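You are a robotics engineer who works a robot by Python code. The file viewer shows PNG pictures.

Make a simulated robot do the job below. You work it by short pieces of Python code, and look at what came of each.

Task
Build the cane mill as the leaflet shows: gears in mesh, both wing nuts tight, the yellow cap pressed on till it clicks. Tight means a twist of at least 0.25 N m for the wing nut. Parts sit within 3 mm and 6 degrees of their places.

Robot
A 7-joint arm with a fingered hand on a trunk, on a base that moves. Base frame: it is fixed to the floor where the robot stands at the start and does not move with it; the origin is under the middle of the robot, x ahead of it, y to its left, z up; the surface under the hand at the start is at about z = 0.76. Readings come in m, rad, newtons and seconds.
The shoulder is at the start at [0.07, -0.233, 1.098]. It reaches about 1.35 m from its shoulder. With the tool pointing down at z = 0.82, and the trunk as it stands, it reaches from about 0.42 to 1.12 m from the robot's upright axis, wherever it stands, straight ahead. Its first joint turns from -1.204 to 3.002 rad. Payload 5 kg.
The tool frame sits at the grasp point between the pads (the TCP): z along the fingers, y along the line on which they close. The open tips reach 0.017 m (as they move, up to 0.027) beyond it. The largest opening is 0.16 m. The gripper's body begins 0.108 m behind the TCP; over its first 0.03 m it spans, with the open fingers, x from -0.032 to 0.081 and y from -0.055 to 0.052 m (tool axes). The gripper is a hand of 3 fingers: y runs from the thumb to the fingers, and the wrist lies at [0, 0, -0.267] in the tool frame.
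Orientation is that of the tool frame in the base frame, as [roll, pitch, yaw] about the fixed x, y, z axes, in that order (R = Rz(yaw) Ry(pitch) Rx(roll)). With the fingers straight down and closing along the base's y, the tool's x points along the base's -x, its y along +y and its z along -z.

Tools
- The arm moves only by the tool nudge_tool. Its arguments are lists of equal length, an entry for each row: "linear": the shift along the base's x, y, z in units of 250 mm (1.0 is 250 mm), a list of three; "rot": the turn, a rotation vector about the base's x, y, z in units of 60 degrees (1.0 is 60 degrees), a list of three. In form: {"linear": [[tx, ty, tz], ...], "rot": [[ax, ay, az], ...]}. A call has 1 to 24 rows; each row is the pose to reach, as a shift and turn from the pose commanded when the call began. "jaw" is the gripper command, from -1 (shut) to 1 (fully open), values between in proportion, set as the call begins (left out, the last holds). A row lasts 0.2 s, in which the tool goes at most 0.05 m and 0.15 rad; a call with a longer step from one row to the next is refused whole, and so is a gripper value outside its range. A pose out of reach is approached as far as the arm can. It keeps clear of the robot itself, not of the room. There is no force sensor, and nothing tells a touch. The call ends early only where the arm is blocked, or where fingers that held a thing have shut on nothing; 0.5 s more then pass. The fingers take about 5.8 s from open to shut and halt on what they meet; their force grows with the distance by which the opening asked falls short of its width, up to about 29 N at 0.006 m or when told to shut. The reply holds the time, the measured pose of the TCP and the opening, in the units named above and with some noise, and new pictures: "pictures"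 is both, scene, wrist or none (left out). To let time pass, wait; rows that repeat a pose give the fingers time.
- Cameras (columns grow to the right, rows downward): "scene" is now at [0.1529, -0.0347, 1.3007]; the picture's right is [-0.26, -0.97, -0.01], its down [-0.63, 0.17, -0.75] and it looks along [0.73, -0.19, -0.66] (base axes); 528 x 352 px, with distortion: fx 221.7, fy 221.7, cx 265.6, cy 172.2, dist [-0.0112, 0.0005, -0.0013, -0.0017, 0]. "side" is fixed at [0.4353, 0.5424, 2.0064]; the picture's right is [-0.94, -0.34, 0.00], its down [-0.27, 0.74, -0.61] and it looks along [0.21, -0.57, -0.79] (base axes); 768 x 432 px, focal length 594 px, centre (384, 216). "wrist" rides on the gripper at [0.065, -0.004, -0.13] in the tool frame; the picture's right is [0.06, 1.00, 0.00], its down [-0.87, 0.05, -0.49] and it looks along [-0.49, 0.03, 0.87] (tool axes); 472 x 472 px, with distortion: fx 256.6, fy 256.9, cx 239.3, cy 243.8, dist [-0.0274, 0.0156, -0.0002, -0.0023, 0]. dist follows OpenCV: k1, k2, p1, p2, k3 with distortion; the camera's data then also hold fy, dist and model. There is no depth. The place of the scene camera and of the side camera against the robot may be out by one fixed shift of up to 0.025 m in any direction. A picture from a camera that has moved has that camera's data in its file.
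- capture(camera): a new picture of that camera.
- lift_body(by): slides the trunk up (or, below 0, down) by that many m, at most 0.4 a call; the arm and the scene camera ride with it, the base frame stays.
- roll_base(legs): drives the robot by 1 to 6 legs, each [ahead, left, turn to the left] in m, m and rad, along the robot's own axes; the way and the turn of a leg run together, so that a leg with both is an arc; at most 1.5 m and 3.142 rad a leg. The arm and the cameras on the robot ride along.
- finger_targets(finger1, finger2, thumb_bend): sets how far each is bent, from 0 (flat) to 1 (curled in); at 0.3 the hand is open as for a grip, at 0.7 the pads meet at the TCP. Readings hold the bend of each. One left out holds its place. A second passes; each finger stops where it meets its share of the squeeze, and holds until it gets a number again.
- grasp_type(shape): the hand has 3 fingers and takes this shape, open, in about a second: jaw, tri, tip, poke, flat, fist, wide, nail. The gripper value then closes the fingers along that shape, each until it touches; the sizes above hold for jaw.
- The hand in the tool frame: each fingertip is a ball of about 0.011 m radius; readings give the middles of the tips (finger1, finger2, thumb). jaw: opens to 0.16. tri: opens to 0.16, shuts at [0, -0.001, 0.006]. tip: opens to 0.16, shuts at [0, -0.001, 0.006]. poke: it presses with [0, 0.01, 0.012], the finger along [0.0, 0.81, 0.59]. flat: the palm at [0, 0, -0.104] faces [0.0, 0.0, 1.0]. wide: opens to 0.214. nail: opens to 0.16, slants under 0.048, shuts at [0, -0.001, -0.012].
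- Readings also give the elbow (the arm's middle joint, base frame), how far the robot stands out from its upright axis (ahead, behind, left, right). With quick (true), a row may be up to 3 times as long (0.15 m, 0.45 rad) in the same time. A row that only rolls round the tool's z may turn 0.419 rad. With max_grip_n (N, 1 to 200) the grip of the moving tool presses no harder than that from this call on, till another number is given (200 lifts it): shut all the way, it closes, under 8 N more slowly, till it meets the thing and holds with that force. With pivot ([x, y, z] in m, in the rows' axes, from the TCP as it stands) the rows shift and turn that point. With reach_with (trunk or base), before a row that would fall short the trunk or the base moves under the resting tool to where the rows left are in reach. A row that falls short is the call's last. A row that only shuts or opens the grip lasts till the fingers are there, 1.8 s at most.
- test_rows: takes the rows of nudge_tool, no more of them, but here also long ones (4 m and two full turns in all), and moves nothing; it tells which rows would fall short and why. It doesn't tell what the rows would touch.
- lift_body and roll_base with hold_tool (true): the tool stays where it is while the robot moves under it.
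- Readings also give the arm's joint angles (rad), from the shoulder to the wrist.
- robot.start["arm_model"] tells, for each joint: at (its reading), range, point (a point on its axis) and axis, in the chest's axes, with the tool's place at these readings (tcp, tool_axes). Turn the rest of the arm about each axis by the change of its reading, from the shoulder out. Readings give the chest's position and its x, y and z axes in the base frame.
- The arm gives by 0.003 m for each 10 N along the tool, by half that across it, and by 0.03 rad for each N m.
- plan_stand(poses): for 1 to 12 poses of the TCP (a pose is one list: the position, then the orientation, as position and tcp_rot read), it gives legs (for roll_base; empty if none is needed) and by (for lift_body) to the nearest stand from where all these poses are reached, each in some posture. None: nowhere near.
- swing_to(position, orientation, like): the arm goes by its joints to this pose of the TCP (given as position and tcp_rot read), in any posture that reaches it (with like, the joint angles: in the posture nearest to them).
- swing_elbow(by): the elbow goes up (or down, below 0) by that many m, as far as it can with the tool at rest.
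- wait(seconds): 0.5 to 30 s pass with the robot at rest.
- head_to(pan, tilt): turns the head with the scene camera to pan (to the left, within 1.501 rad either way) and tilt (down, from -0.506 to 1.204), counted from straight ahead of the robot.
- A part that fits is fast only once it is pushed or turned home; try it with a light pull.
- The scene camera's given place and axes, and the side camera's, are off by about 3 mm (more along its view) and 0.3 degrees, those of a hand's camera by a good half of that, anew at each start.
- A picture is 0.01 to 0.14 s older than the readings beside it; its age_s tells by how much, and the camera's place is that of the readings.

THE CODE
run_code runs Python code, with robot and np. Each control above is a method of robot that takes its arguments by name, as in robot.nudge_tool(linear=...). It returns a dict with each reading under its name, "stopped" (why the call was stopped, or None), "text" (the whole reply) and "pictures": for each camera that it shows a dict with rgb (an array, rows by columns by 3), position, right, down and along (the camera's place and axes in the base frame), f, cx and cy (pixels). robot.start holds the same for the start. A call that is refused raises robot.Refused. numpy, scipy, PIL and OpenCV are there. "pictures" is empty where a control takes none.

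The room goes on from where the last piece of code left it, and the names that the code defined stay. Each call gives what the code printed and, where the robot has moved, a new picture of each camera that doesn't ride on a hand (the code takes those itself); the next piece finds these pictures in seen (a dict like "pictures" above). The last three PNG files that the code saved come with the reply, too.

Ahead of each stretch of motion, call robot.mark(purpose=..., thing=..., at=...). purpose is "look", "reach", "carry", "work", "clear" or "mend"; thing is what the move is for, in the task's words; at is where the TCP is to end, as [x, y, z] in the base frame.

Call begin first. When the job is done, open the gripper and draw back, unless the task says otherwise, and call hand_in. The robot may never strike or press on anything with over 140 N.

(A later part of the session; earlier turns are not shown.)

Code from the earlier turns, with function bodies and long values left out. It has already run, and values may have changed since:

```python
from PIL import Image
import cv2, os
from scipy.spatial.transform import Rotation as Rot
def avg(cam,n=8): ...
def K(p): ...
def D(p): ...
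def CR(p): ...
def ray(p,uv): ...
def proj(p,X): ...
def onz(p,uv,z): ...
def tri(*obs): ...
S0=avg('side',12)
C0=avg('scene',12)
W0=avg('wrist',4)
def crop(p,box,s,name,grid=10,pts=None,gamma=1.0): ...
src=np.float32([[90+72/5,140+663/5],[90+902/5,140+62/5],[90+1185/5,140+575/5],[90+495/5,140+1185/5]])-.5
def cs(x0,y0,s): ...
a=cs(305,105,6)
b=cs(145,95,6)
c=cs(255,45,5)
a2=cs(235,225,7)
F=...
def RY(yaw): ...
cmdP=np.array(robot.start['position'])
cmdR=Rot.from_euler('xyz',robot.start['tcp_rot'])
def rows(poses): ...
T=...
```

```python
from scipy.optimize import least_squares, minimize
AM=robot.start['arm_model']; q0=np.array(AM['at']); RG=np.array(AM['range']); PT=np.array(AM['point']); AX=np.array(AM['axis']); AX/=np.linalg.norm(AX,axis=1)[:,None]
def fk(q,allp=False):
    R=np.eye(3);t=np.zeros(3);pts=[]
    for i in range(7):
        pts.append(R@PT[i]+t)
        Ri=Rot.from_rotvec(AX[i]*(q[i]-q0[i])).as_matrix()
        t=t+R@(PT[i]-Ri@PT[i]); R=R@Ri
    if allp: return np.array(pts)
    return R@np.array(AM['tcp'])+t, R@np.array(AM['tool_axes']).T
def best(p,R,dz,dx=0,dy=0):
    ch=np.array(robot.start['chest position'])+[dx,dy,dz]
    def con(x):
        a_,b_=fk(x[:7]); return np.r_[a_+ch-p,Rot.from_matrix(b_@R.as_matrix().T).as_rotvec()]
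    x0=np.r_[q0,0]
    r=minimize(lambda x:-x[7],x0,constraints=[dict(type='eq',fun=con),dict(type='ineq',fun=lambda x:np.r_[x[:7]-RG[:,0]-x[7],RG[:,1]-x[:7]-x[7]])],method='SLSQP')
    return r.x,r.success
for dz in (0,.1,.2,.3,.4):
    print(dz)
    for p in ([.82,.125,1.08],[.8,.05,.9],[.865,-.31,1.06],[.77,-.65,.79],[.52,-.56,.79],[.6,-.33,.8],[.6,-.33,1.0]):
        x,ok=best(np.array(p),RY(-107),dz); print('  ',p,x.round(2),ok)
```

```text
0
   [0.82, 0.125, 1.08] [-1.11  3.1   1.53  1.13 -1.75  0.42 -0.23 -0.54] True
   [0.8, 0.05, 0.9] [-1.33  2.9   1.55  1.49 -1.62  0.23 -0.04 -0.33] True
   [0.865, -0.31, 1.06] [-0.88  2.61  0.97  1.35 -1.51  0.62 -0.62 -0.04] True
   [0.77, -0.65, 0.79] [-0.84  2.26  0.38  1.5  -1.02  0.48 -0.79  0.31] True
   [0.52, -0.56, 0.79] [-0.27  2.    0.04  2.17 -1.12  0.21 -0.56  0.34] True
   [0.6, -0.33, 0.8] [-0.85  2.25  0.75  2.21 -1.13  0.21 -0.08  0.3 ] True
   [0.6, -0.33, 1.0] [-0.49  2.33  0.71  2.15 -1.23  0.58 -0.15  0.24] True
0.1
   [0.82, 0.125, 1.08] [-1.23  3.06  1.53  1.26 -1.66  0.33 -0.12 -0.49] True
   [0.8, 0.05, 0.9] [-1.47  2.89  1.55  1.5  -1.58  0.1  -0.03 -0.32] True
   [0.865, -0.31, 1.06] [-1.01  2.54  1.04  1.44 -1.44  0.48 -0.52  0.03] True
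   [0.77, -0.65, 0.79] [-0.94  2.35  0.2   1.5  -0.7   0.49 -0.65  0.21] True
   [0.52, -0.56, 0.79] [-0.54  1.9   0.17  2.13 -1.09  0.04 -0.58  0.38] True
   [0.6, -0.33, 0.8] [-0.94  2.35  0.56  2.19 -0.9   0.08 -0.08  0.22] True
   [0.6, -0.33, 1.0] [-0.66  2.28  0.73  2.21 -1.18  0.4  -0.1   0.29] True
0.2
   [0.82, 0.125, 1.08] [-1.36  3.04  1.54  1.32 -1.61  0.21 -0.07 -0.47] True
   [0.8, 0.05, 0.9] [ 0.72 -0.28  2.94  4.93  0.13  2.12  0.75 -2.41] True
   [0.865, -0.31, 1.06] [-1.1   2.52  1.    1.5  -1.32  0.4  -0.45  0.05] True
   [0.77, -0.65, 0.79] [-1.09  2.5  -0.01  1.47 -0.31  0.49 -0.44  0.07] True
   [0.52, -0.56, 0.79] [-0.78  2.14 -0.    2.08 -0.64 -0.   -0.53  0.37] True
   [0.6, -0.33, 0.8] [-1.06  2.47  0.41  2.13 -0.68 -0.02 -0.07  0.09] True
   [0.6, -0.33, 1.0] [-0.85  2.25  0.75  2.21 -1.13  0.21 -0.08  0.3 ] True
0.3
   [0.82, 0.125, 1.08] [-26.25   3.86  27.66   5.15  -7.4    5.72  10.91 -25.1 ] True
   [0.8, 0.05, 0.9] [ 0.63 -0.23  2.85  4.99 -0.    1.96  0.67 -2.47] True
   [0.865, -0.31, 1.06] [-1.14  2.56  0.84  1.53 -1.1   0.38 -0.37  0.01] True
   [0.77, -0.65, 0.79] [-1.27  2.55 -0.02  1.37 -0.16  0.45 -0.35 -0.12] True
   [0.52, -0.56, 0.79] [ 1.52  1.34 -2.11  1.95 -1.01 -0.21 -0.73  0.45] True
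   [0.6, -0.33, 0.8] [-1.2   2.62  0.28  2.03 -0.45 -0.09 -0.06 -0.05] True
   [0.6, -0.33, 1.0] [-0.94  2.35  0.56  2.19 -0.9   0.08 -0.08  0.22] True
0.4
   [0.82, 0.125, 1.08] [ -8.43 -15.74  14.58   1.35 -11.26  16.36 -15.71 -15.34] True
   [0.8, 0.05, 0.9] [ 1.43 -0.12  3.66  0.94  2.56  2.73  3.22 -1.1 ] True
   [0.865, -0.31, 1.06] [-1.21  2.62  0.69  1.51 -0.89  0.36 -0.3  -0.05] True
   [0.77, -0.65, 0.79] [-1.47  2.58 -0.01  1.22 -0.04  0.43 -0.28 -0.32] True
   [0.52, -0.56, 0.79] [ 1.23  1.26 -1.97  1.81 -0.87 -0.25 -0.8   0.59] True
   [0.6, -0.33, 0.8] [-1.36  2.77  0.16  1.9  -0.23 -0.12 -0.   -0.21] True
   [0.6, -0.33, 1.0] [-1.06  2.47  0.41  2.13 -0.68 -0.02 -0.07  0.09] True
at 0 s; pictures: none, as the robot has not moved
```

```python
def best(p,R,dz,qi,dx=0,dy=0):
    ch=np.array(robot.start['chest position'])+[dx,dy,dz]
    def con(x):
        a_,b_=fk(x[:7]); return np.r_[a_+ch-p,Rot.from_matrix(b_@R.as_matrix().T).as_rotvec()]
    x0=np.r_[qi,0]
    r=minimize(lambda x:-x[7],x0,constraints=[dict(type='eq',fun=con),dict(type='ineq',fun=lambda x:np.r_[x[:7]-RG[:,0]-x[7],RG[:,1]-x[:7]-x[7]])],method='SLSQP')
    return r.x,r.success
for dz in (0.1,.2,.3,.4):
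    print(dz)
    for p in ([.82,.125,1.08],[.8,.05,.9],[.865,-.31,1.06],[.77,-.65,.79],[.52,-.56,.79],[.6,-.33,.8],[.6,-.33,1.0],[.56,-.78,1.055]):
        x,ok=best(np.array(p),RY(-107),dz,[1.5,.8,-1.6,1.5,-1.2,0,-.3]); print('  ',p,x.round(2),ok, (fk(x[:7],True)[3]+robot.start['chest position']+[0,0,dz]).round(2))
```

```text
0.1
   [0.82, 0.125, 1.08] [ 2.24 -0.   -2.18  1.4  -1.08  0.76  0.11  0.38] True [ 0.52 -0.2   1.53]
   [0.8, 0.05, 0.9] [ 2.02  0.16 -2.15  1.59 -1.05  0.44  0.14  0.41] True [ 0.58 -0.29  1.43]
   [0.865, -0.31, 1.06] [ 2.25  0.53 -2.34  1.48 -1.24  0.61 -0.45  0.22] True [ 0.47 -0.49  1.49]
   [0.77, -0.65, 0.79] [ 1.94  1.04 -2.29  1.43 -1.19  0.24 -0.91  0.27] True [ 0.37 -0.7   1.29]
   [0.52, -0.56, 0.79] [ 2.24  1.42 -2.45  2.12 -1.35 -0.02 -0.62  0.12] True [ 0.17 -0.78  1.25]
   [0.6, -0.33, 0.8] [ 2.    0.94 -2.26  2.18 -1.16  0.03 -0.12  0.31] True [ 0.4  -0.67  1.33]
   [0.6, -0.33, 1.0] [ 2.43  0.9  -2.34  2.2  -1.24  0.38 -0.1   0.23] True [ 0.33 -0.65  1.47]
   [0.56, -0.78, 1.055] [ 2.94  1.31 -2.8   1.6  -1.7   0.27 -1.19 -0.23] True [ 0.14 -0.77  1.35]
0.2
   [0.82, 0.125, 1.08] [ 2.11  0.02 -2.16  1.44 -1.06  0.61  0.14  0.41] True [ 0.56 -0.21  1.57]
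   [0.8, 0.05, 0.9] [ 1.87  0.16 -2.14  1.56 -1.04  0.31  0.12  0.42] True [ 0.61 -0.29  1.45]
   [0.865, -0.31, 1.06] [ 2.12  0.58 -2.29  1.52 -1.19  0.47 -0.41  0.27] True [ 0.5  -0.51  1.53]
   [0.77, -0.65, 0.79] [ 1.73  1.03 -2.2   1.37 -1.1   0.18 -0.92  0.36] True [ 0.38 -0.7   1.33]
   [0.52, -0.56, 0.79] [ 1.87  1.4  -2.28  2.05 -1.18 -0.13 -0.67  0.29] True [ 0.2  -0.78  1.32]
   [0.6, -0.33, 0.8] [ 1.78  0.94 -2.2   2.1  -1.1  -0.12 -0.17  0.36] True [ 0.42 -0.67  1.35]
   [0.6, -0.33, 1.0] [ 2.23  0.93 -2.3   2.21 -1.2   0.2  -0.09  0.27] True [ 0.37 -0.66  1.5 ]
   [0.56, -0.78, 1.055] [ 2.81  1.42 -2.73  1.65 -1.63  0.15 -1.15 -0.17] True [ 0.13 -0.78  1.38]
0.3
   [0.82, 0.125, 1.08] [ 1.97  0.03 -2.15  1.44 -1.05  0.47  0.15  0.42] True [ 0.6  -0.21  1.6 ]
   [0.8, 0.05, 0.9] [ 1.72  0.15 -2.13  1.49 -1.04  0.19  0.08  0.43] True [ 0.63 -0.29  1.46]
   [0.865, -0.31, 1.06] [ 1.97  0.6  -2.24  1.52 -1.14  0.35 -0.39  0.32] True [ 0.52 -0.53  1.57]
   [0.77, -0.65, 0.79] [ 1.52  0.99 -2.11  1.27 -1.01  0.15 -0.95  0.46] True [ 0.4  -0.68  1.37]
   [0.52, -0.56, 0.79] [ 1.52  1.34 -2.11  1.95 -1.01 -0.21 -0.73  0.45] True [ 0.23 -0.77  1.38]
   [0.6, -0.33, 0.8] [ 1.56  0.92 -2.14  2.   -1.04 -0.23 -0.26  0.43] True [ 0.44 -0.66  1.38]
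   [0.6, -0.33, 1.0] [ 2.    0.94 -2.26  2.18 -1.16  0.03 -0.12  0.31] True [ 0.4  -0.67  1.53]
   [0.56, -0.78, 1.055] [ 2.55  1.49 -2.61  1.65 -1.51  0.07 -1.14 -0.04] True [ 0.13 -0.79  1.44]
0.4
   [0.82, 0.125, 1.08] [ 1.83  0.02 -2.14  1.4  -1.04  0.35  0.12  0.42] True [ 0.62 -0.21  1.62]
   [0.8, 0.05, 0.9] [ 1.56  0.14 -2.12  1.39 -1.02  0.09  0.    0.44] True [ 0.63 -0.28  1.48]
   [0.865, -0.31, 1.06] [ 1.81  0.61 -2.2   1.48 -1.1   0.25 -0.41  0.37] True [ 0.54 -0.53  1.6 ]
   [0.77, -0.65, 0.79] [ 1.33  0.92 -2.02  1.12 -0.92  0.14 -1.    0.54] True [ 0.42 -0.66  1.4 ]
   [0.52, -0.56, 0.79] [ 1.23  1.26 -1.97  1.81 -0.87 -0.25 -0.8   0.59] True [ 0.26 -0.76  1.42]
   [0.6, -0.33, 0.8] [ 1.35  0.88 -2.06  1.86 -0.96 -0.31 -0.36  0.51] True [ 0.44 -0.64  1.4 ]
   [0.6, -0.33, 1.0] [ 1.78  0.94 -2.2   2.1  -1.1  -0.12 -0.17  0.36] True [ 0.42 -0.67  1.55]
   [0.56, -0.78, 1.055] [ 2.16  1.48 -2.42  1.63 -1.32  0.04 -1.14  0.15] True [ 0.15 -0.79  1.52]
at 0 s; pictures: none, as the robot has not moved
```

```python
W=[]  # wrist pictures with readings
W0['P']=np.array(robot.start['position']); W0['R']=Rot.from_euler('xyz',robot.start['tcp_rot']); W0['r']=robot.start; W.append(W0)
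last=robot.start
def snap(n=5):
    p=avg('wrist',n); p['P']=np.array(last['position']); p['R']=Rot.from_euler('xyz',last['tcp_rot']); p['r']={k:v for k,v in last.items() if k!='pictures'}; W.append(p)
    print('W',len(W)-1,'cam in tool',p['R'].inv().apply(p['position']-p['P'])); return p
def show(r):
    R=Rot.from_euler('xyz',r['tcp_rot'])
    print('t',r['t'],'pos',r['position'],'err mm',((np.array(r['position'])-cmdP)*1e3).round(1),'yaw',round(np.degrees(r['tcp_rot'][2]),2),'rot err deg',np.degrees((R*cmdR.inv()).as_rotvec()).round(2),'w',r['grip_width'],'stop',r['stopped'])
    print('   q',r['joint angles'],'tips',r['fingertips'])
robot.mark(purpose='reach',thing='first side roller',at=[0.865,-0.31,0.87])
last=robot.lift_body(by=0.25); print(last['text'])
tp=np.array([0.74,-0.50,1.10]); tR=RY(-108)
last=robot.swing_to(position=tp.tolist(),orientation=tR.as_euler('xyz').tolist(),like=[2.1,0.9,-2.3,1.7,-1.2,0.3,-0.5]); print(last['text'])
cmdP=tp;cmdR=tR; show(last)
p=snap(); crop(p,(0,0,472,472),3,'a.png',grid=20)
```

```text
t: 3.3
position: [0.5577, -0.7817, 1.3046]
tcp_rot: [3.138, -0.002, 3.141]
grip_width: 0.1596
shape: jaw
bend: [0.3, 0.3, 0.3]
fingertips: [[0.0155, 0.0897, 0.0069], [-0.0146, 0.09, 0.0069], [0.0005, -0.0925, 0.0048]]
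joint angles: [-0.061, 2.185, -0.017, 1.593, -1.464, 0.607, 0.072]
elbow: [0.1294, -0.6926, 1.67]
trunk travel left (down, up): [-0.738, 0.202]
robot x, y, heading: [-0.0007, 0.0023, -0.002]
stands out: [0.606, 0.28, 0.28, 0.888]
chest position: [0.0029, -0.0079, 1.3489]
chest axes: [[1.0, 0.0, -0.0024], [0.0, 1.0, 0.0061], [0.0024, -0.0061, 1.0]]
head pan, tilt: [-0.262, 0.714]
t: 14.9
position: [0.7397, -0.4993, 1.1005]
tcp_rot: [3.14, 0.0, -1.885]
grip_width: 0.1597
shape: jaw
bend: [0.3, 0.3, 0.3]
fingertips: [[0.0147, 0.0898, 0.0057], [-0.0157, 0.0894, 0.0062], [0.0005, -0.0925, 0.0048]]
joint angles: [2.225, 0.974, -2.286, 1.749, -1.361, 0.312, -0.574]
elbow: [0.3528, -0.6831, 1.5371]
trunk travel left (down, up): [-0.738, 0.202]
robot x, y, heading: [-0.0007, 0.0023, -0.002]
stands out: [0.844, 0.28, 0.28, 0.789]
chest position: [0.0056, -0.0084, 1.348]
chest axes: [[1.0, 0.0, -0.0039], [0.0, 1.0, 0.0053], [0.0039, -0.0053, 1.0]]
head pan, tilt: [-0.262, 0.714]
t 14.9 pos [0.7397, -0.4993, 1.1005] err mm [-0.3  0.7  0.5] yaw -108.0 rot err deg [ 0.03  0.09 -0.  ] w 0.1597 stop None
   q [2.225, 0.974, -2.286, 1.749, -1.361, 0.312, -0.574] tips [[0.0147, 0.0898, 0.0057], [-0.0157, 0.0894, 0.0062], [0.0005, -0.0925, 0.0048]]
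W 1 cam in tool [ 0.0661 -0.0037 -0.1305]
at 15 s; pictures: scene, side, a.png
```

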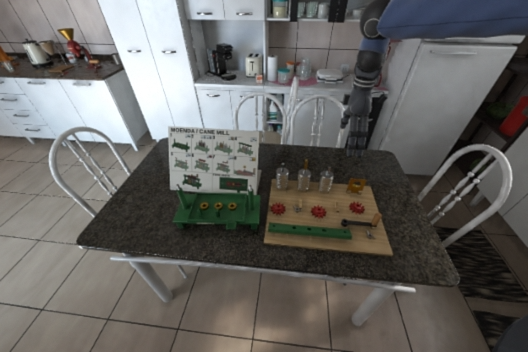

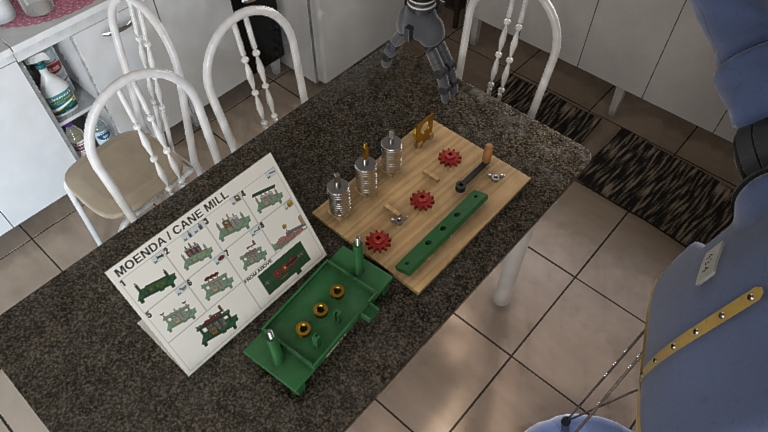

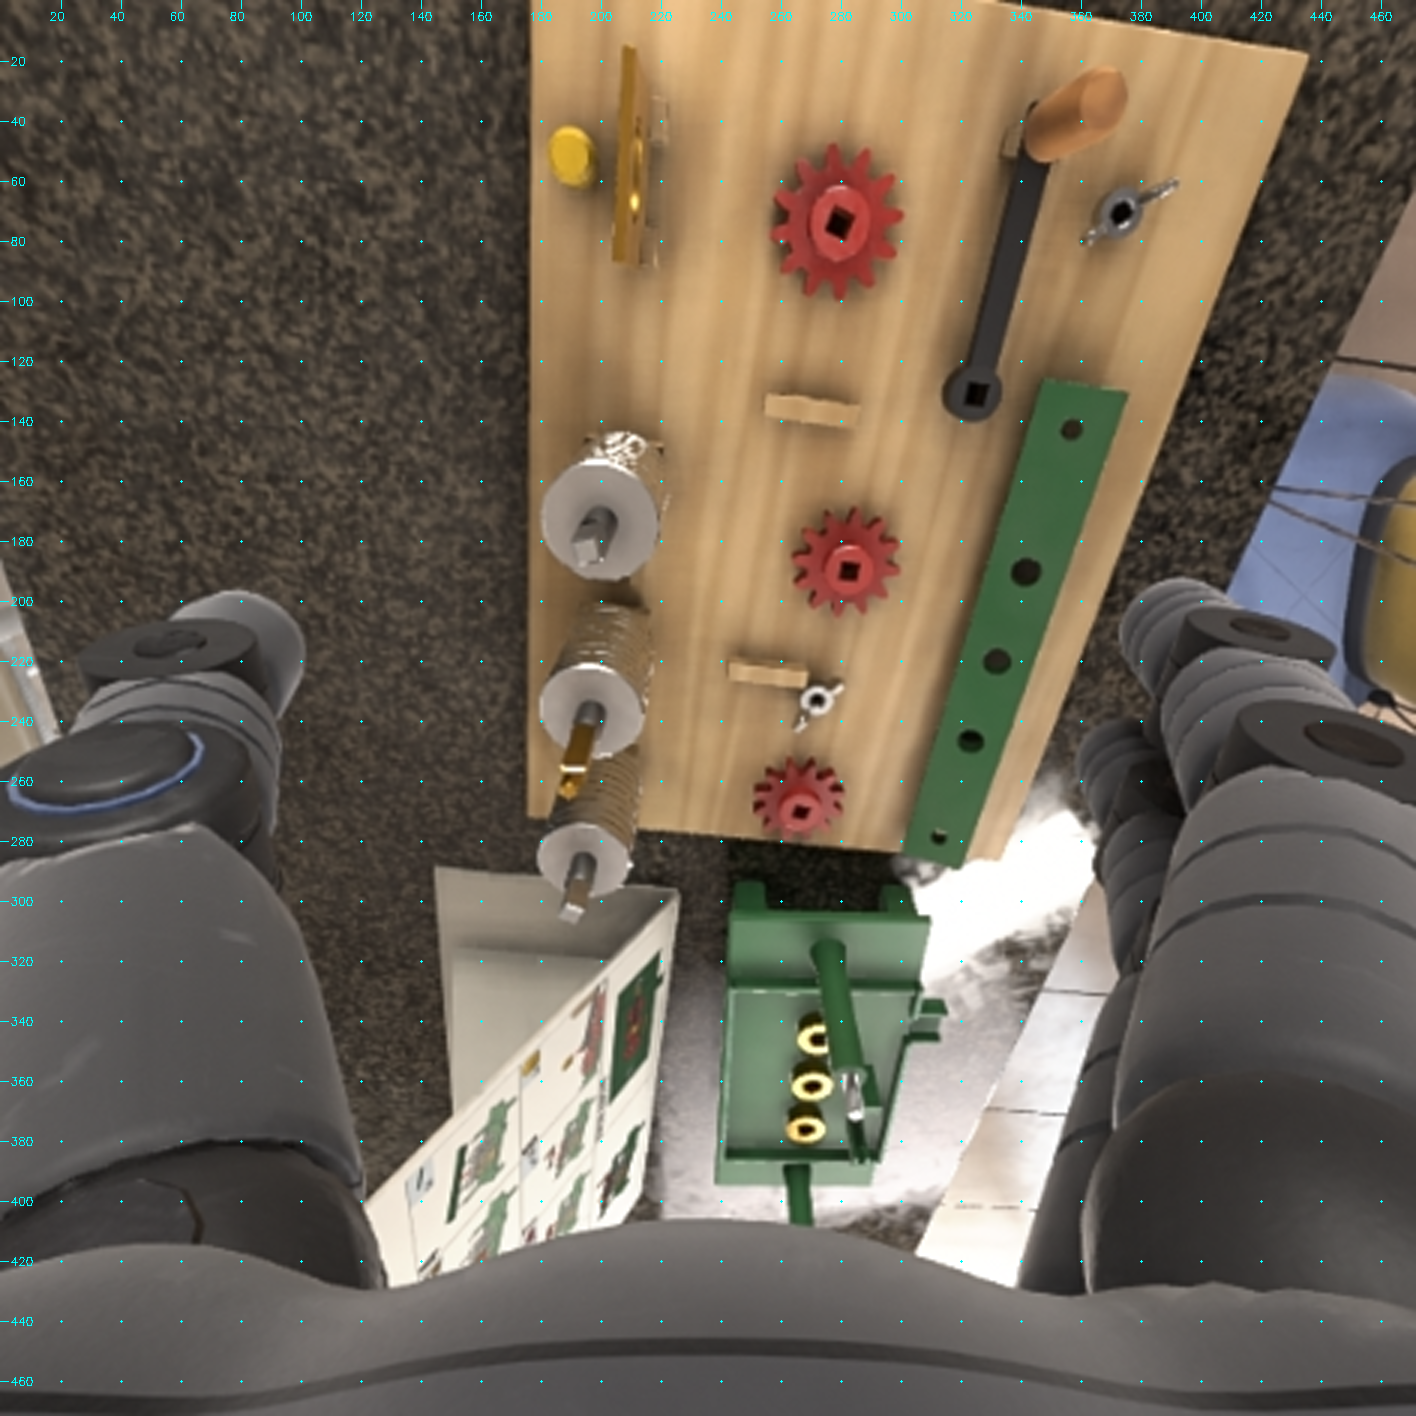

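```python
crop(W[1],(170,5,440,160),6,'a.png')
crop(W[1],(170,135,360,315),7,'b.png')
crop(W[1],(225,285,325,410),9,'c.png')
for p in W: print(p['R'].inv().as_matrix()@CR(p))
```

```text
[[ 0.0634 -0.8677 -0.4931]
 [ 0.998   0.0553  0.031 ]
 [ 0.0004 -0.494   0.8695]]
[[ 0.06   -0.8689 -0.4915]
 [ 0.9982  0.0521  0.0294]
 [ 0.0001 -0.4925  0.8703]]
at 15 s; pictures: a.png, b.png, c.png
```

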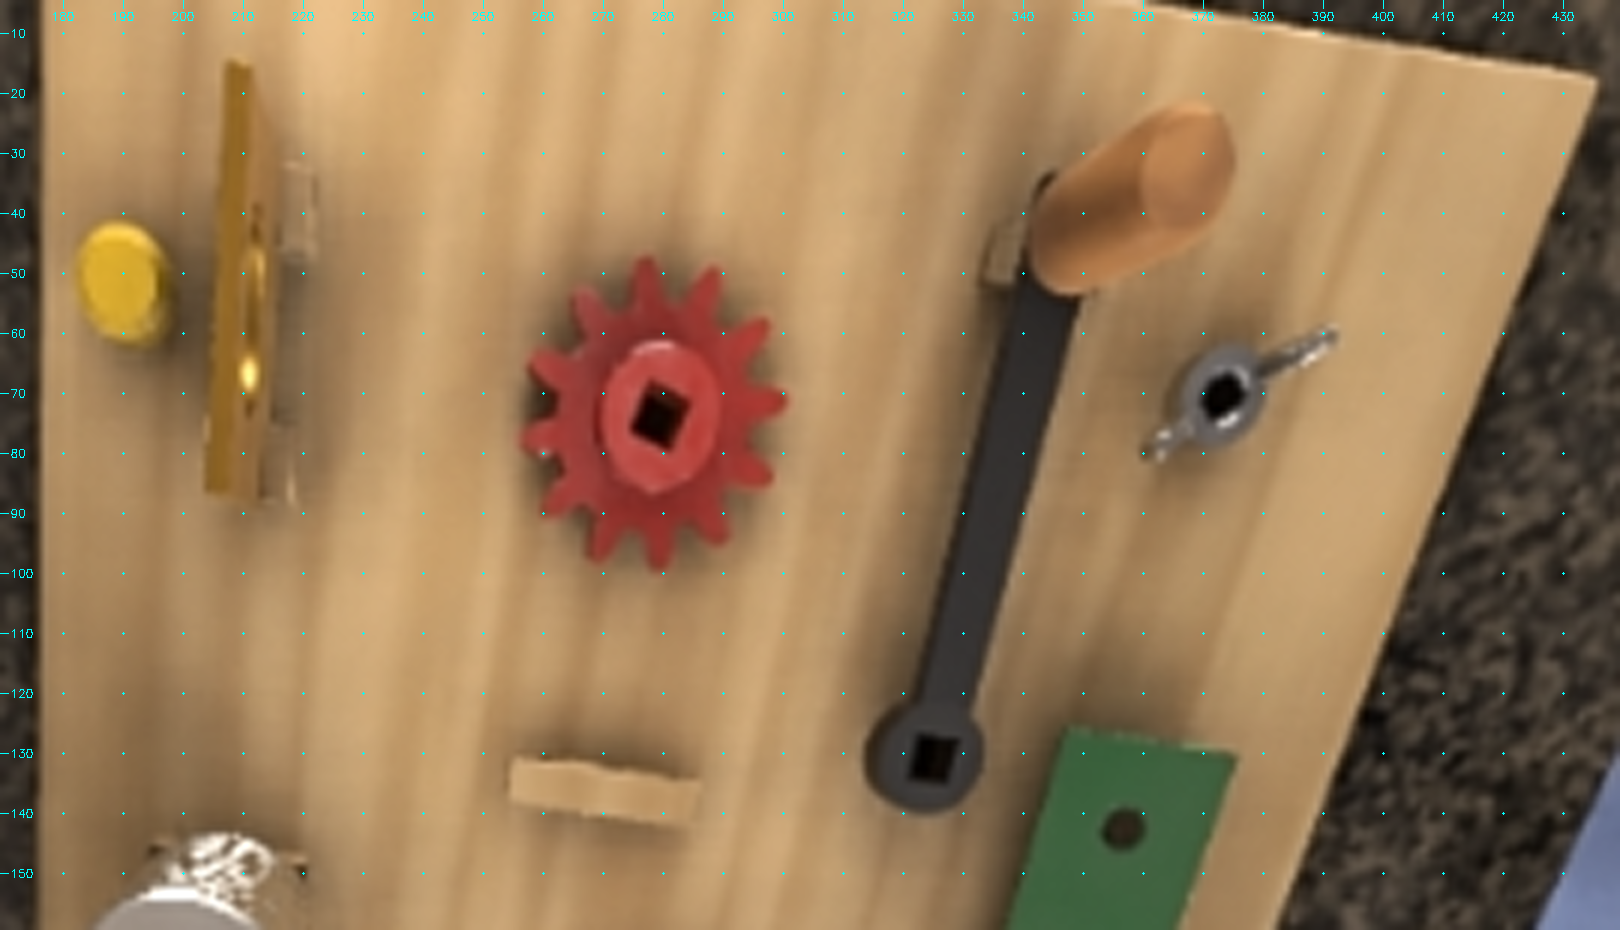

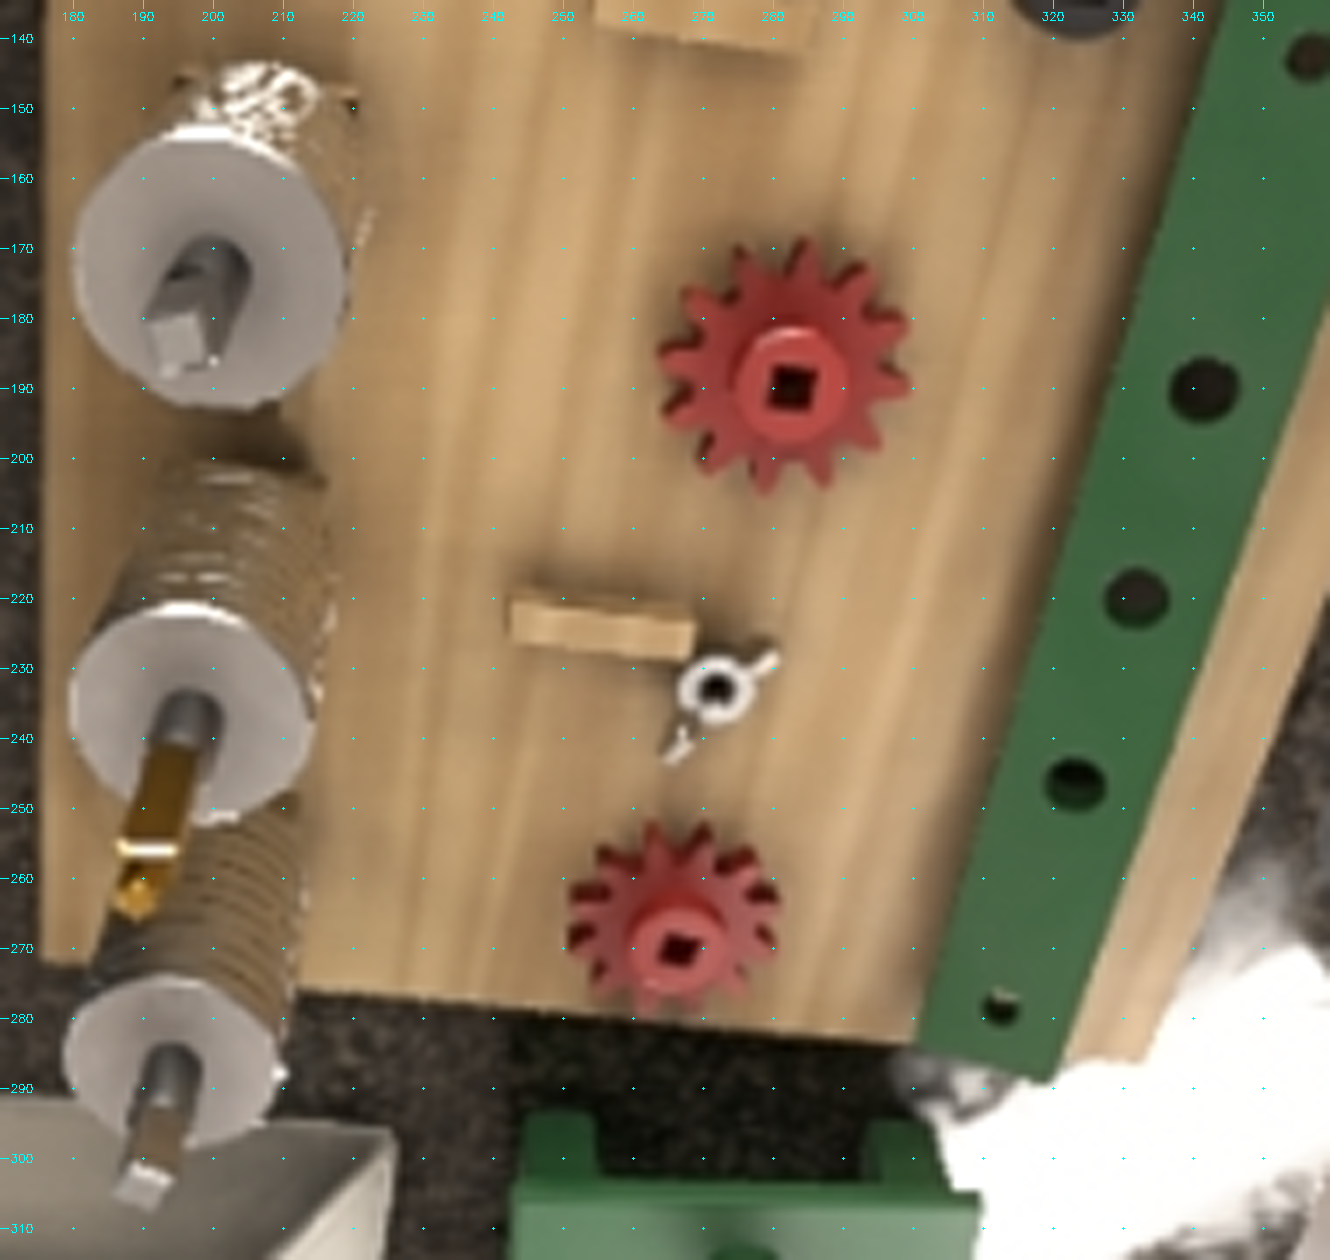

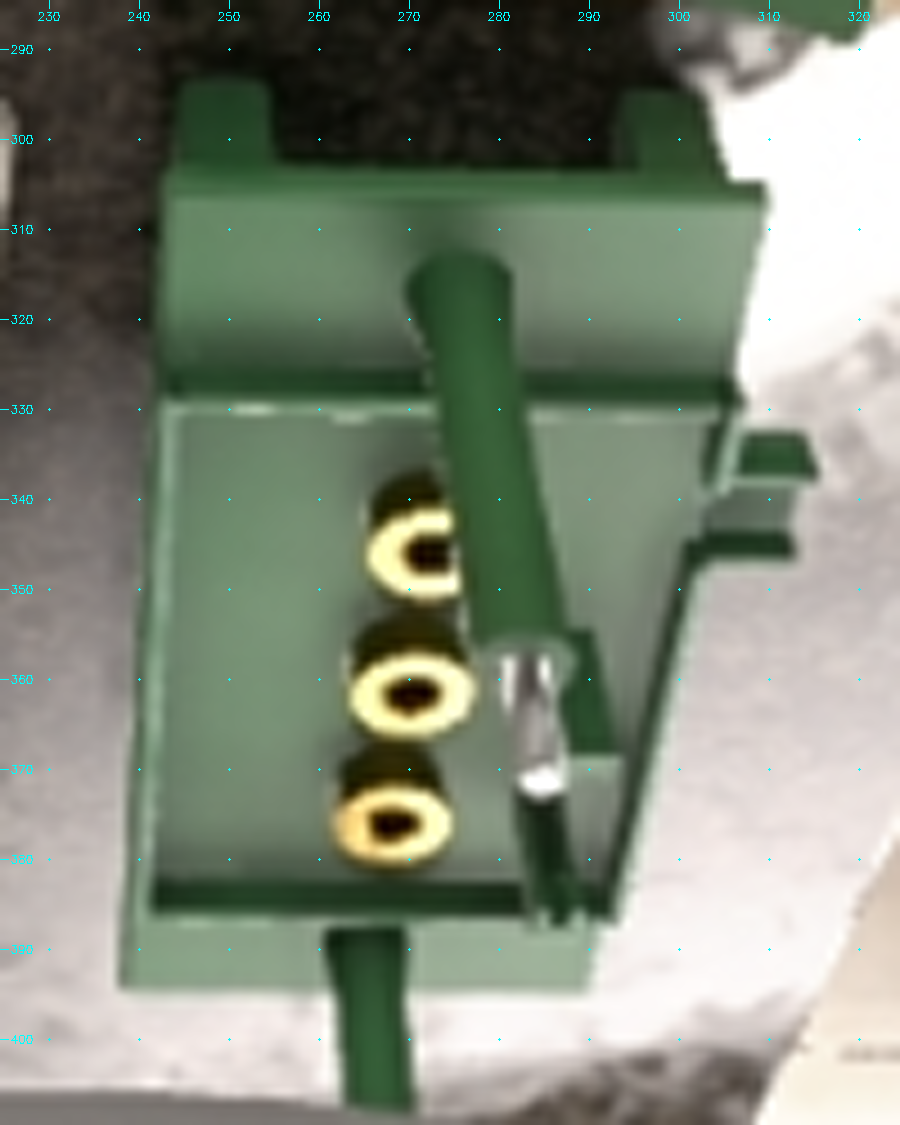

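```python
OB={}  # name -> list of (camkey, uv, sigma)
def add(name,cam,uv,s=0.4): OB.setdefault(name,{})[cam]=(np.array(uv,float),s)
for k,(s_,c_,w_) in F.items():
    if s_: add(k,'S',s_,0.5)
    if c_: add(k,'C',c_,0.6)
    if w_: add(k,0,w_,0.4)
for k in ('cap','baseFL','bdBR'): OB[k].pop('S')
OB.pop('baseFL')
a=cs(170,5,6);b=cs(170,135,7);c=cs(225,285,9)
for k,uv in dict(bdFR=a(1599,77),g3=a(660,416),crk=a(933,759),hand=a(1190,165),n2=a(1222,396),h5=a(1123,829),plTR=a(238,60),plTL=a(218,492),cap=a(117,279),
  g2=b(792,387),g1=b(679,950),n1=b(716,689),h4=b(1204,390),h3=b(1136,598),h2=b(1075,785),h1=b(1001,1008),bdBL=b(41,962),bdFL=b(1143,1062),r3=b(211,272),r2=b(191,714),r1=b(173,1062),r3t=b(180,342),r2t=b(136,900),r1t=b(144,1186),
  b1=c(393,824),b2=c(411,695),b3=c(431,553),sR=c(541,781),baseFR=c(767,201),baseBR=c(162,196)).items(): add(k,1,uv)
def corr(p,x,wrist):
    q=dict(p); R=CR(p); q['position']=p['position']+R@x[:3]; R2=R@Rot.from_rotvec(x[3:6]).as_matrix()
    q['right'],q['down'],q['along']=R2.T; return q
def fproj(p,X):
    c=(np.atleast_2d(X)-p['position'])@CR(p); x=c[:,0]/c[:,2];y=c[:,1]/c[:,2];k1,k2,p1,p2,k3=D(p);r2=x*x+y*y;s=1+k1*r2+k2*r2*r2
    return np.c_[(x*s+2*p1*x*y+p2*(r2+2*x*x))*p['f']+p['cx'],(y*s+p1*(r2+2*y*y)+2*p2*x*y)*p.get('fy',p['f'])+p['cy']]
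XC=np.zeros(18)
def cam(k,x=None):
    x=XC if x is None else x
    if k=='S': return corr(S0,x[6:12],0)
    if k=='C': return corr(C0,x[12:18],0)
    return corr(W[k],x[:6],1)
def BA(verbose=True):
    global XC,PTS
    names=[k for k in OB if len(OB[k])>=2]
    X0=np.concatenate([tri(*[(cam(c),uv) for c,(uv,s) in OB[k].items()])[0] for k in names])
    sig=np.r_[[.002]*3,[.003]*3,[.015]*3,[.005]*3,[.015]*3,[.005]*3]
    keys=set(c for k in names for c in OB[k])
    idx={c:[i for i,k in enumerate(names) if c in OB[k]] for c in keys}
    U={c:np.array([OB[names[i]][c][0] for i in idx[c]]) for c in keys}; SG={c:np.array([OB[names[i]][c][1] for i in idx[c]]) for c in keys}
    def res(x):
        X=x[18:].reshape(-1,3)
        return np.concatenate([x[:18]/sig]+[((fproj(cam(c,x),X[idx[c]])-U[c])/SG[c][:,None]).ravel() for c in keys])
    r=least_squares(res,np.r_[XC,X0],loss='soft_l1',f_scale=2,x_scale=.001)
    XC=r.x[:18]; sd=np.sqrt(np.diag(np.linalg.inv(r.jac.T@r.jac)))
    PTS={k:r.x[18+3*i:21+3*i] for i,k in enumerate(names)}
    print('cam',XC.reshape(3,6),'sd',sd[:6])
    if verbose:
      for i,k in enumerate(names):
        if verbose is True or k in verbose: print(k,PTS[k],sd[18+3*i:21+3*i],{c:round(float(np.linalg.norm(fproj(cam(c),PTS[k])[0]-uv)),1) for c,(uv,s) in OB[k].items()})
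BA()
```

```text
cam [[ 0.0002  0.0015  0.0003  0.0005  0.0012 -0.0008]
 [-0.005   0.0112  0.0061 -0.0033  0.0003  0.0033]
 [-0.0015  0.0118  0.0116 -0.003   0.001   0.0031]] sd [0.0017 0.0014 0.0018 0.0022 0.0025 0.0024]
bdFR [ 0.4299 -0.5898  0.7685] [0.0005 0.0005 0.004 ] {'S': 0.1, 'C': 0.4, 0: 0.2, 1: 0.2}
bdBR [ 0.7632 -0.7222  0.7702] [0.003  0.0017 0.0046] {'C': 0.0, 0: 0.0}
bdFL [ 0.6066 -0.1424  0.7653] [0.0016 0.0026 0.0041] {'S': 0.1, 'C': 0.2, 1: 0.1}
bdBL [ 0.9419 -0.275   0.7689] [0.0034 0.0022 0.0039] {'S': 0.3, 'C': 0.7, 1: 0.1}
g3 [ 0.6576 -0.5791  0.7916] [0.0015 0.0008 0.0037] {'S': 0.3, 'C': 0.4, 0: 0.2, 1: 0.2}
g2 [ 0.6831 -0.4076  0.7916] [0.0017 0.0012 0.0038] {'S': 0.2, 'C': 0.3, 1: 0.0}
g1 [ 0.7454 -0.2449  0.7913] [0.0022 0.0021 0.0038] {'S': 0.1, 'C': 0.0, 1: 0.1}
crk [ 0.6    -0.4852  0.7876] [0.0011 0.0007 0.0037] {'S': 0.1, 'C': 0.5, 0: 0.1, 1: 0.1}
hand [ 0.5572 -0.5916  0.8487] [0.0009 0.0006 0.0033] {'S': 0.5, 'C': 0.6, 0: 0.1, 1: 0.2}
n2 [ 0.5198 -0.5494  0.7796] [0.0007 0.0005 0.0038] {'S': 0.3, 'C': 0.4, 0: 0.0, 1: 0.1}
n1 [ 0.7178 -0.3223  0.7802] [0.002  0.0017 0.0039] {'S': 0.2, 'C': 0.4, 1: 0.0}
h5 [ 0.5523 -0.4556  0.7921] [0.0009 0.0007 0.0037] {'S': 0.1, 'C': 0.3, 0: 0.0, 1: 0.1}
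h4 [ 0.5818 -0.3811  0.7921] [0.0012 0.0012 0.0038] {'S': 0.1, 'C': 0.1, 1: 0.0}
h3 [ 0.6031 -0.327   0.7917] [0.0013 0.0015 0.0038] {'S': 0.1, 'C': 0.2, 1: 0.0}
h2 [ 0.6245 -0.2727  0.7917] [0.0015 0.0018 0.0038] {'S': 0.1, 'C': 0.1, 1: 0.0}
h1 [ 0.6541 -0.1984  0.7913] [0.0017 0.0023 0.0038] {'S': 0.2, 'C': 0.3, 1: 0.1}
plTR [ 0.7335 -0.6509  0.8574] [0.0019 0.0011 0.0032] {'S': 0.5, 'C': 0.4, 0: 0.1, 1: 0.2}
plTL [ 0.759  -0.586   0.8563] [0.002  0.0009 0.0033] {'S': 0.2, 'C': 0.7, 0: 0.3, 1: 0.2}
r1 [ 0.872  -0.3025  0.8737] [0.0028 0.002  0.0033] {'S': 0.3, 'C': 0.6, 1: 0.2}
r2 [ 0.8349 -0.3954  0.8737] [0.0026 0.0014 0.0034] {'S': 0.3, 'C': 0.3, 1: 0.2}
r3 [ 0.7983 -0.4884  0.874 ] [0.0023 0.001  0.0034] {'S': 0.2, 'C': 0.1, 1: 0.1}
r1t [ 0.8722 -0.3019  0.918 ] [0.0028 0.002  0.0031] {'S': 0.3, 'C': 0.4, 1: 0.2}
r2t [ 0.8346 -0.3951  0.9479] [0.0025 0.0015 0.003 ] {'S': 0.2, 'C': 0.8, 1: 0.1}
r3t [ 0.7985 -0.487   0.9176] [0.0023 0.0011 0.0034] {'S': 0.7, 'C': 1.5, 1: 0.1}
b1 [0.8056 0.0587 0.8266] [0.0028 0.004  0.0037] {'S': 0.3, 'C': 0.4, 1: 0.2}
b2 [0.7894 0.0029 0.8264] [0.0026 0.0036 0.0037] {'S': 0.1, 'C': 0.1, 1: 0.1}
b3 [ 0.7731 -0.0526  0.8261] [0.0025 0.0033 0.0037] {'S': 0.1, 'C': 0.1, 1: 0.0}
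sL [0.8276 0.135  0.9434] [0.0032 0.0045 0.0038] {'S': 0.0, 'C': 0.1}
sR [ 0.7494 -0.1286  0.9443] [0.0022 0.0029 0.003 ] {'S': 0.4, 'C': 0.5, 1: 0.3}
pL [0.8267 0.1378 0.9173] [0.0032 0.0045 0.0041] {'S': 0.2, 'C': 0.5}
pR [ 0.749  -0.128   0.9189] [0.0026 0.0032 0.0039] {'S': 0.0, 'C': 0.1}
baseFR [ 0.6708 -0.1386  0.8104] [0.0019 0.0027 0.0038] {'S': 0.5, 'C': 1.2, 1: 0.4}
baseBR [ 0.813  -0.1797  0.8121] [0.0026 0.0026 0.0037] {'S': 0.5, 'C': 0.9, 1: 0.5}
cap [ 0.776  -0.6381  0.7833] [0.0023 0.0012 0.0038] {0: 0.4, 1: 0.3}
at 15 s; pictures: none, as the robot has not moved
```

```python
from scipy.spatial.transform import Slerp
PSI=-106.3
def uv_(psi=None):
    a=np.radians(PSI if psi is None else psi); u=np.array([np.cos(a),np.sin(a),0]); return u,np.cross([0,0,1],u)
U,V=uv_(); Z=np.array([0,0,1.])
def ortho(p,c,half=0.04,res=0.0001,psi=None,name=None,gamma=1,marks=True,circ=(),hv=None):
    u,v=uv_(psi); n=int(round(half/res)); m=n if hv is None else int(round(hv/res))
    a,b=np.meshgrid(np.arange(-n,n+1)*res,-np.arange(-m,m+1)*res)
    X=np.array(c)+a[...,None]*u+b[...,None]*v
    q=fproj(p,X.reshape(-1,3)).reshape(2*m+1,2*n+1,2).astype(np.float32)
    im=cv2.remap(p['rgb'],q[...,0],q[...,1],cv2.INTER_CUBIC)
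    if gamma!=1: im=(255*(im/255.)**gamma).astype(np.uint8)
    if marks:
        st=int(round(0.005/res))
        for i in range(n%st,2*n+1,st):
            for j in range(m%st,2*m+1,st): cv2.circle(im,(i,j),1,(0,255,255),-1)
        cv2.drawMarker(im,(n,m),(0,255,0),0,12,1)
    for r in circ: cv2.circle(im,(n,m),int(round(r/res)),(0,255,0),1)
    if name: Image.fromarray(im).save(name)
    return im
def save(ims,name,cols=None):
    cols=cols or len(ims); h=max(i.shape[0] for i in ims); w=max(i.shape[1] for i in ims); rws=-(-len(ims)//cols)
    o=np.zeros((h*rws,w*cols,3),np.uint8)
    for k,i in enumerate(ims): o[k//cols*h:k//cols*h+i.shape[0],k%cols*w:k%cols*w+i.shape[1]]=i
    Image.fromarray(o).save(name)
def J(w): return float(np.clip(w/0.08-1,-1,1))
def plan(wps,step=0.035,rstep=0.12,blend=0.04,nmin=1,ease=True):
    Ps=[cmdP]+[np.array(w[0],float) for w in wps]; Rs=[cmdR]
    for w in wps: Rs.append(w[1] if w[1] is not None else Rs[-1])
    L=[max(np.linalg.norm(Ps[i+1]-Ps[i])/step,(Rs[i+1]*Rs[i].inv()).magnitude()/rstep,1e-6) for i in range(len(wps))]
    s=np.r_[0,np.cumsum(L)]; sl=Slerp(s,Rot.concatenate(Rs)); Ps=np.array(Ps)
    def lin(t): return np.array([np.interp(t,s,Ps[:,k]) for k in range(3)])
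    def pos(t):
        for i in range(1,len(s)-1):
            h=min(blend/step,L[i-1]/2,L[i]/2)
            if abs(t-s[i])<h:
                a=(t-s[i]+h)/(2*h); return (1-a)**2*lin(s[i]-h)+2*a*(1-a)*Ps[i]+a*a*lin(s[i]+h)
        return lin(t)
    n=nmin
    while True:
        k=np.arange(n); v=np.minimum(1,np.minimum(k+1,n-k)/2.5) if ease else np.ones(n)
        if v.sum()>=s[-1]-1e-9: break
        n+=1
    ts=np.minimum(np.cumsum(v)/v.sum()*s[-1],s[-1])
    return [(pos(t),sl(t)) for t in ts]
LOG=[]
def run(poses,verbose=True,**kw):
    global cmdP,cmdR,last
    for i in range(0,len(poses),24):
        ch=poses[i:i+24]
        last=robot.nudge_tool(**rows(ch),pictures='wrist',**kw); kw={}
        cmdP,cmdR=np.array(ch[-1][0]),ch[-1][1]
        p=last['pictures']['wrist']; LOG.append((np.array(last['position']),Rot.from_euler('xyz',last['tcp_rot']),p['position'],CR(p),cmdP,cmdR))
        if last['stopped']: print('STOPPED',last['text']); break
    if verbose: show(last)
    return last
def go(*wps,step=0.035,rstep=0.12,blend=0.04,nmin=1,ease=True,**kw): return run(plan(wps,step,rstep,blend,nmin,ease),**kw)
save([ortho(cam(1),PTS[g]-[0,0,dz],0.04,0.00016) for dz in (0,0.012) for g in ('g1','g2','g3')],'a.png',3)
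go(([0.872,-0.3025,0.965],RY(-110)),jaw=J(0.085))
p=snap(); crop(p,(0,0,472,472),3,'b.png',grid=20)
```

```text
t 17.4 pos [0.8723, -0.3028, 0.9654] err mm [ 0.3 -0.3  0.4] yaw -109.72 rot err deg [0.05 0.32 0.28] w 0.0838 stop None
   q [1.908, 0.595, -2.211, 1.506, -1.145, 0.302, -0.34] tips [[0.0151, 0.053, 0.0065], [-0.015, 0.0533, 0.0063], [0.0005, -0.0535, 0.0051]]
W 2 cam in tool [ 0.0647 -0.0046 -0.1318]
at 17 s; pictures: scene, side, a.png, b.png
```

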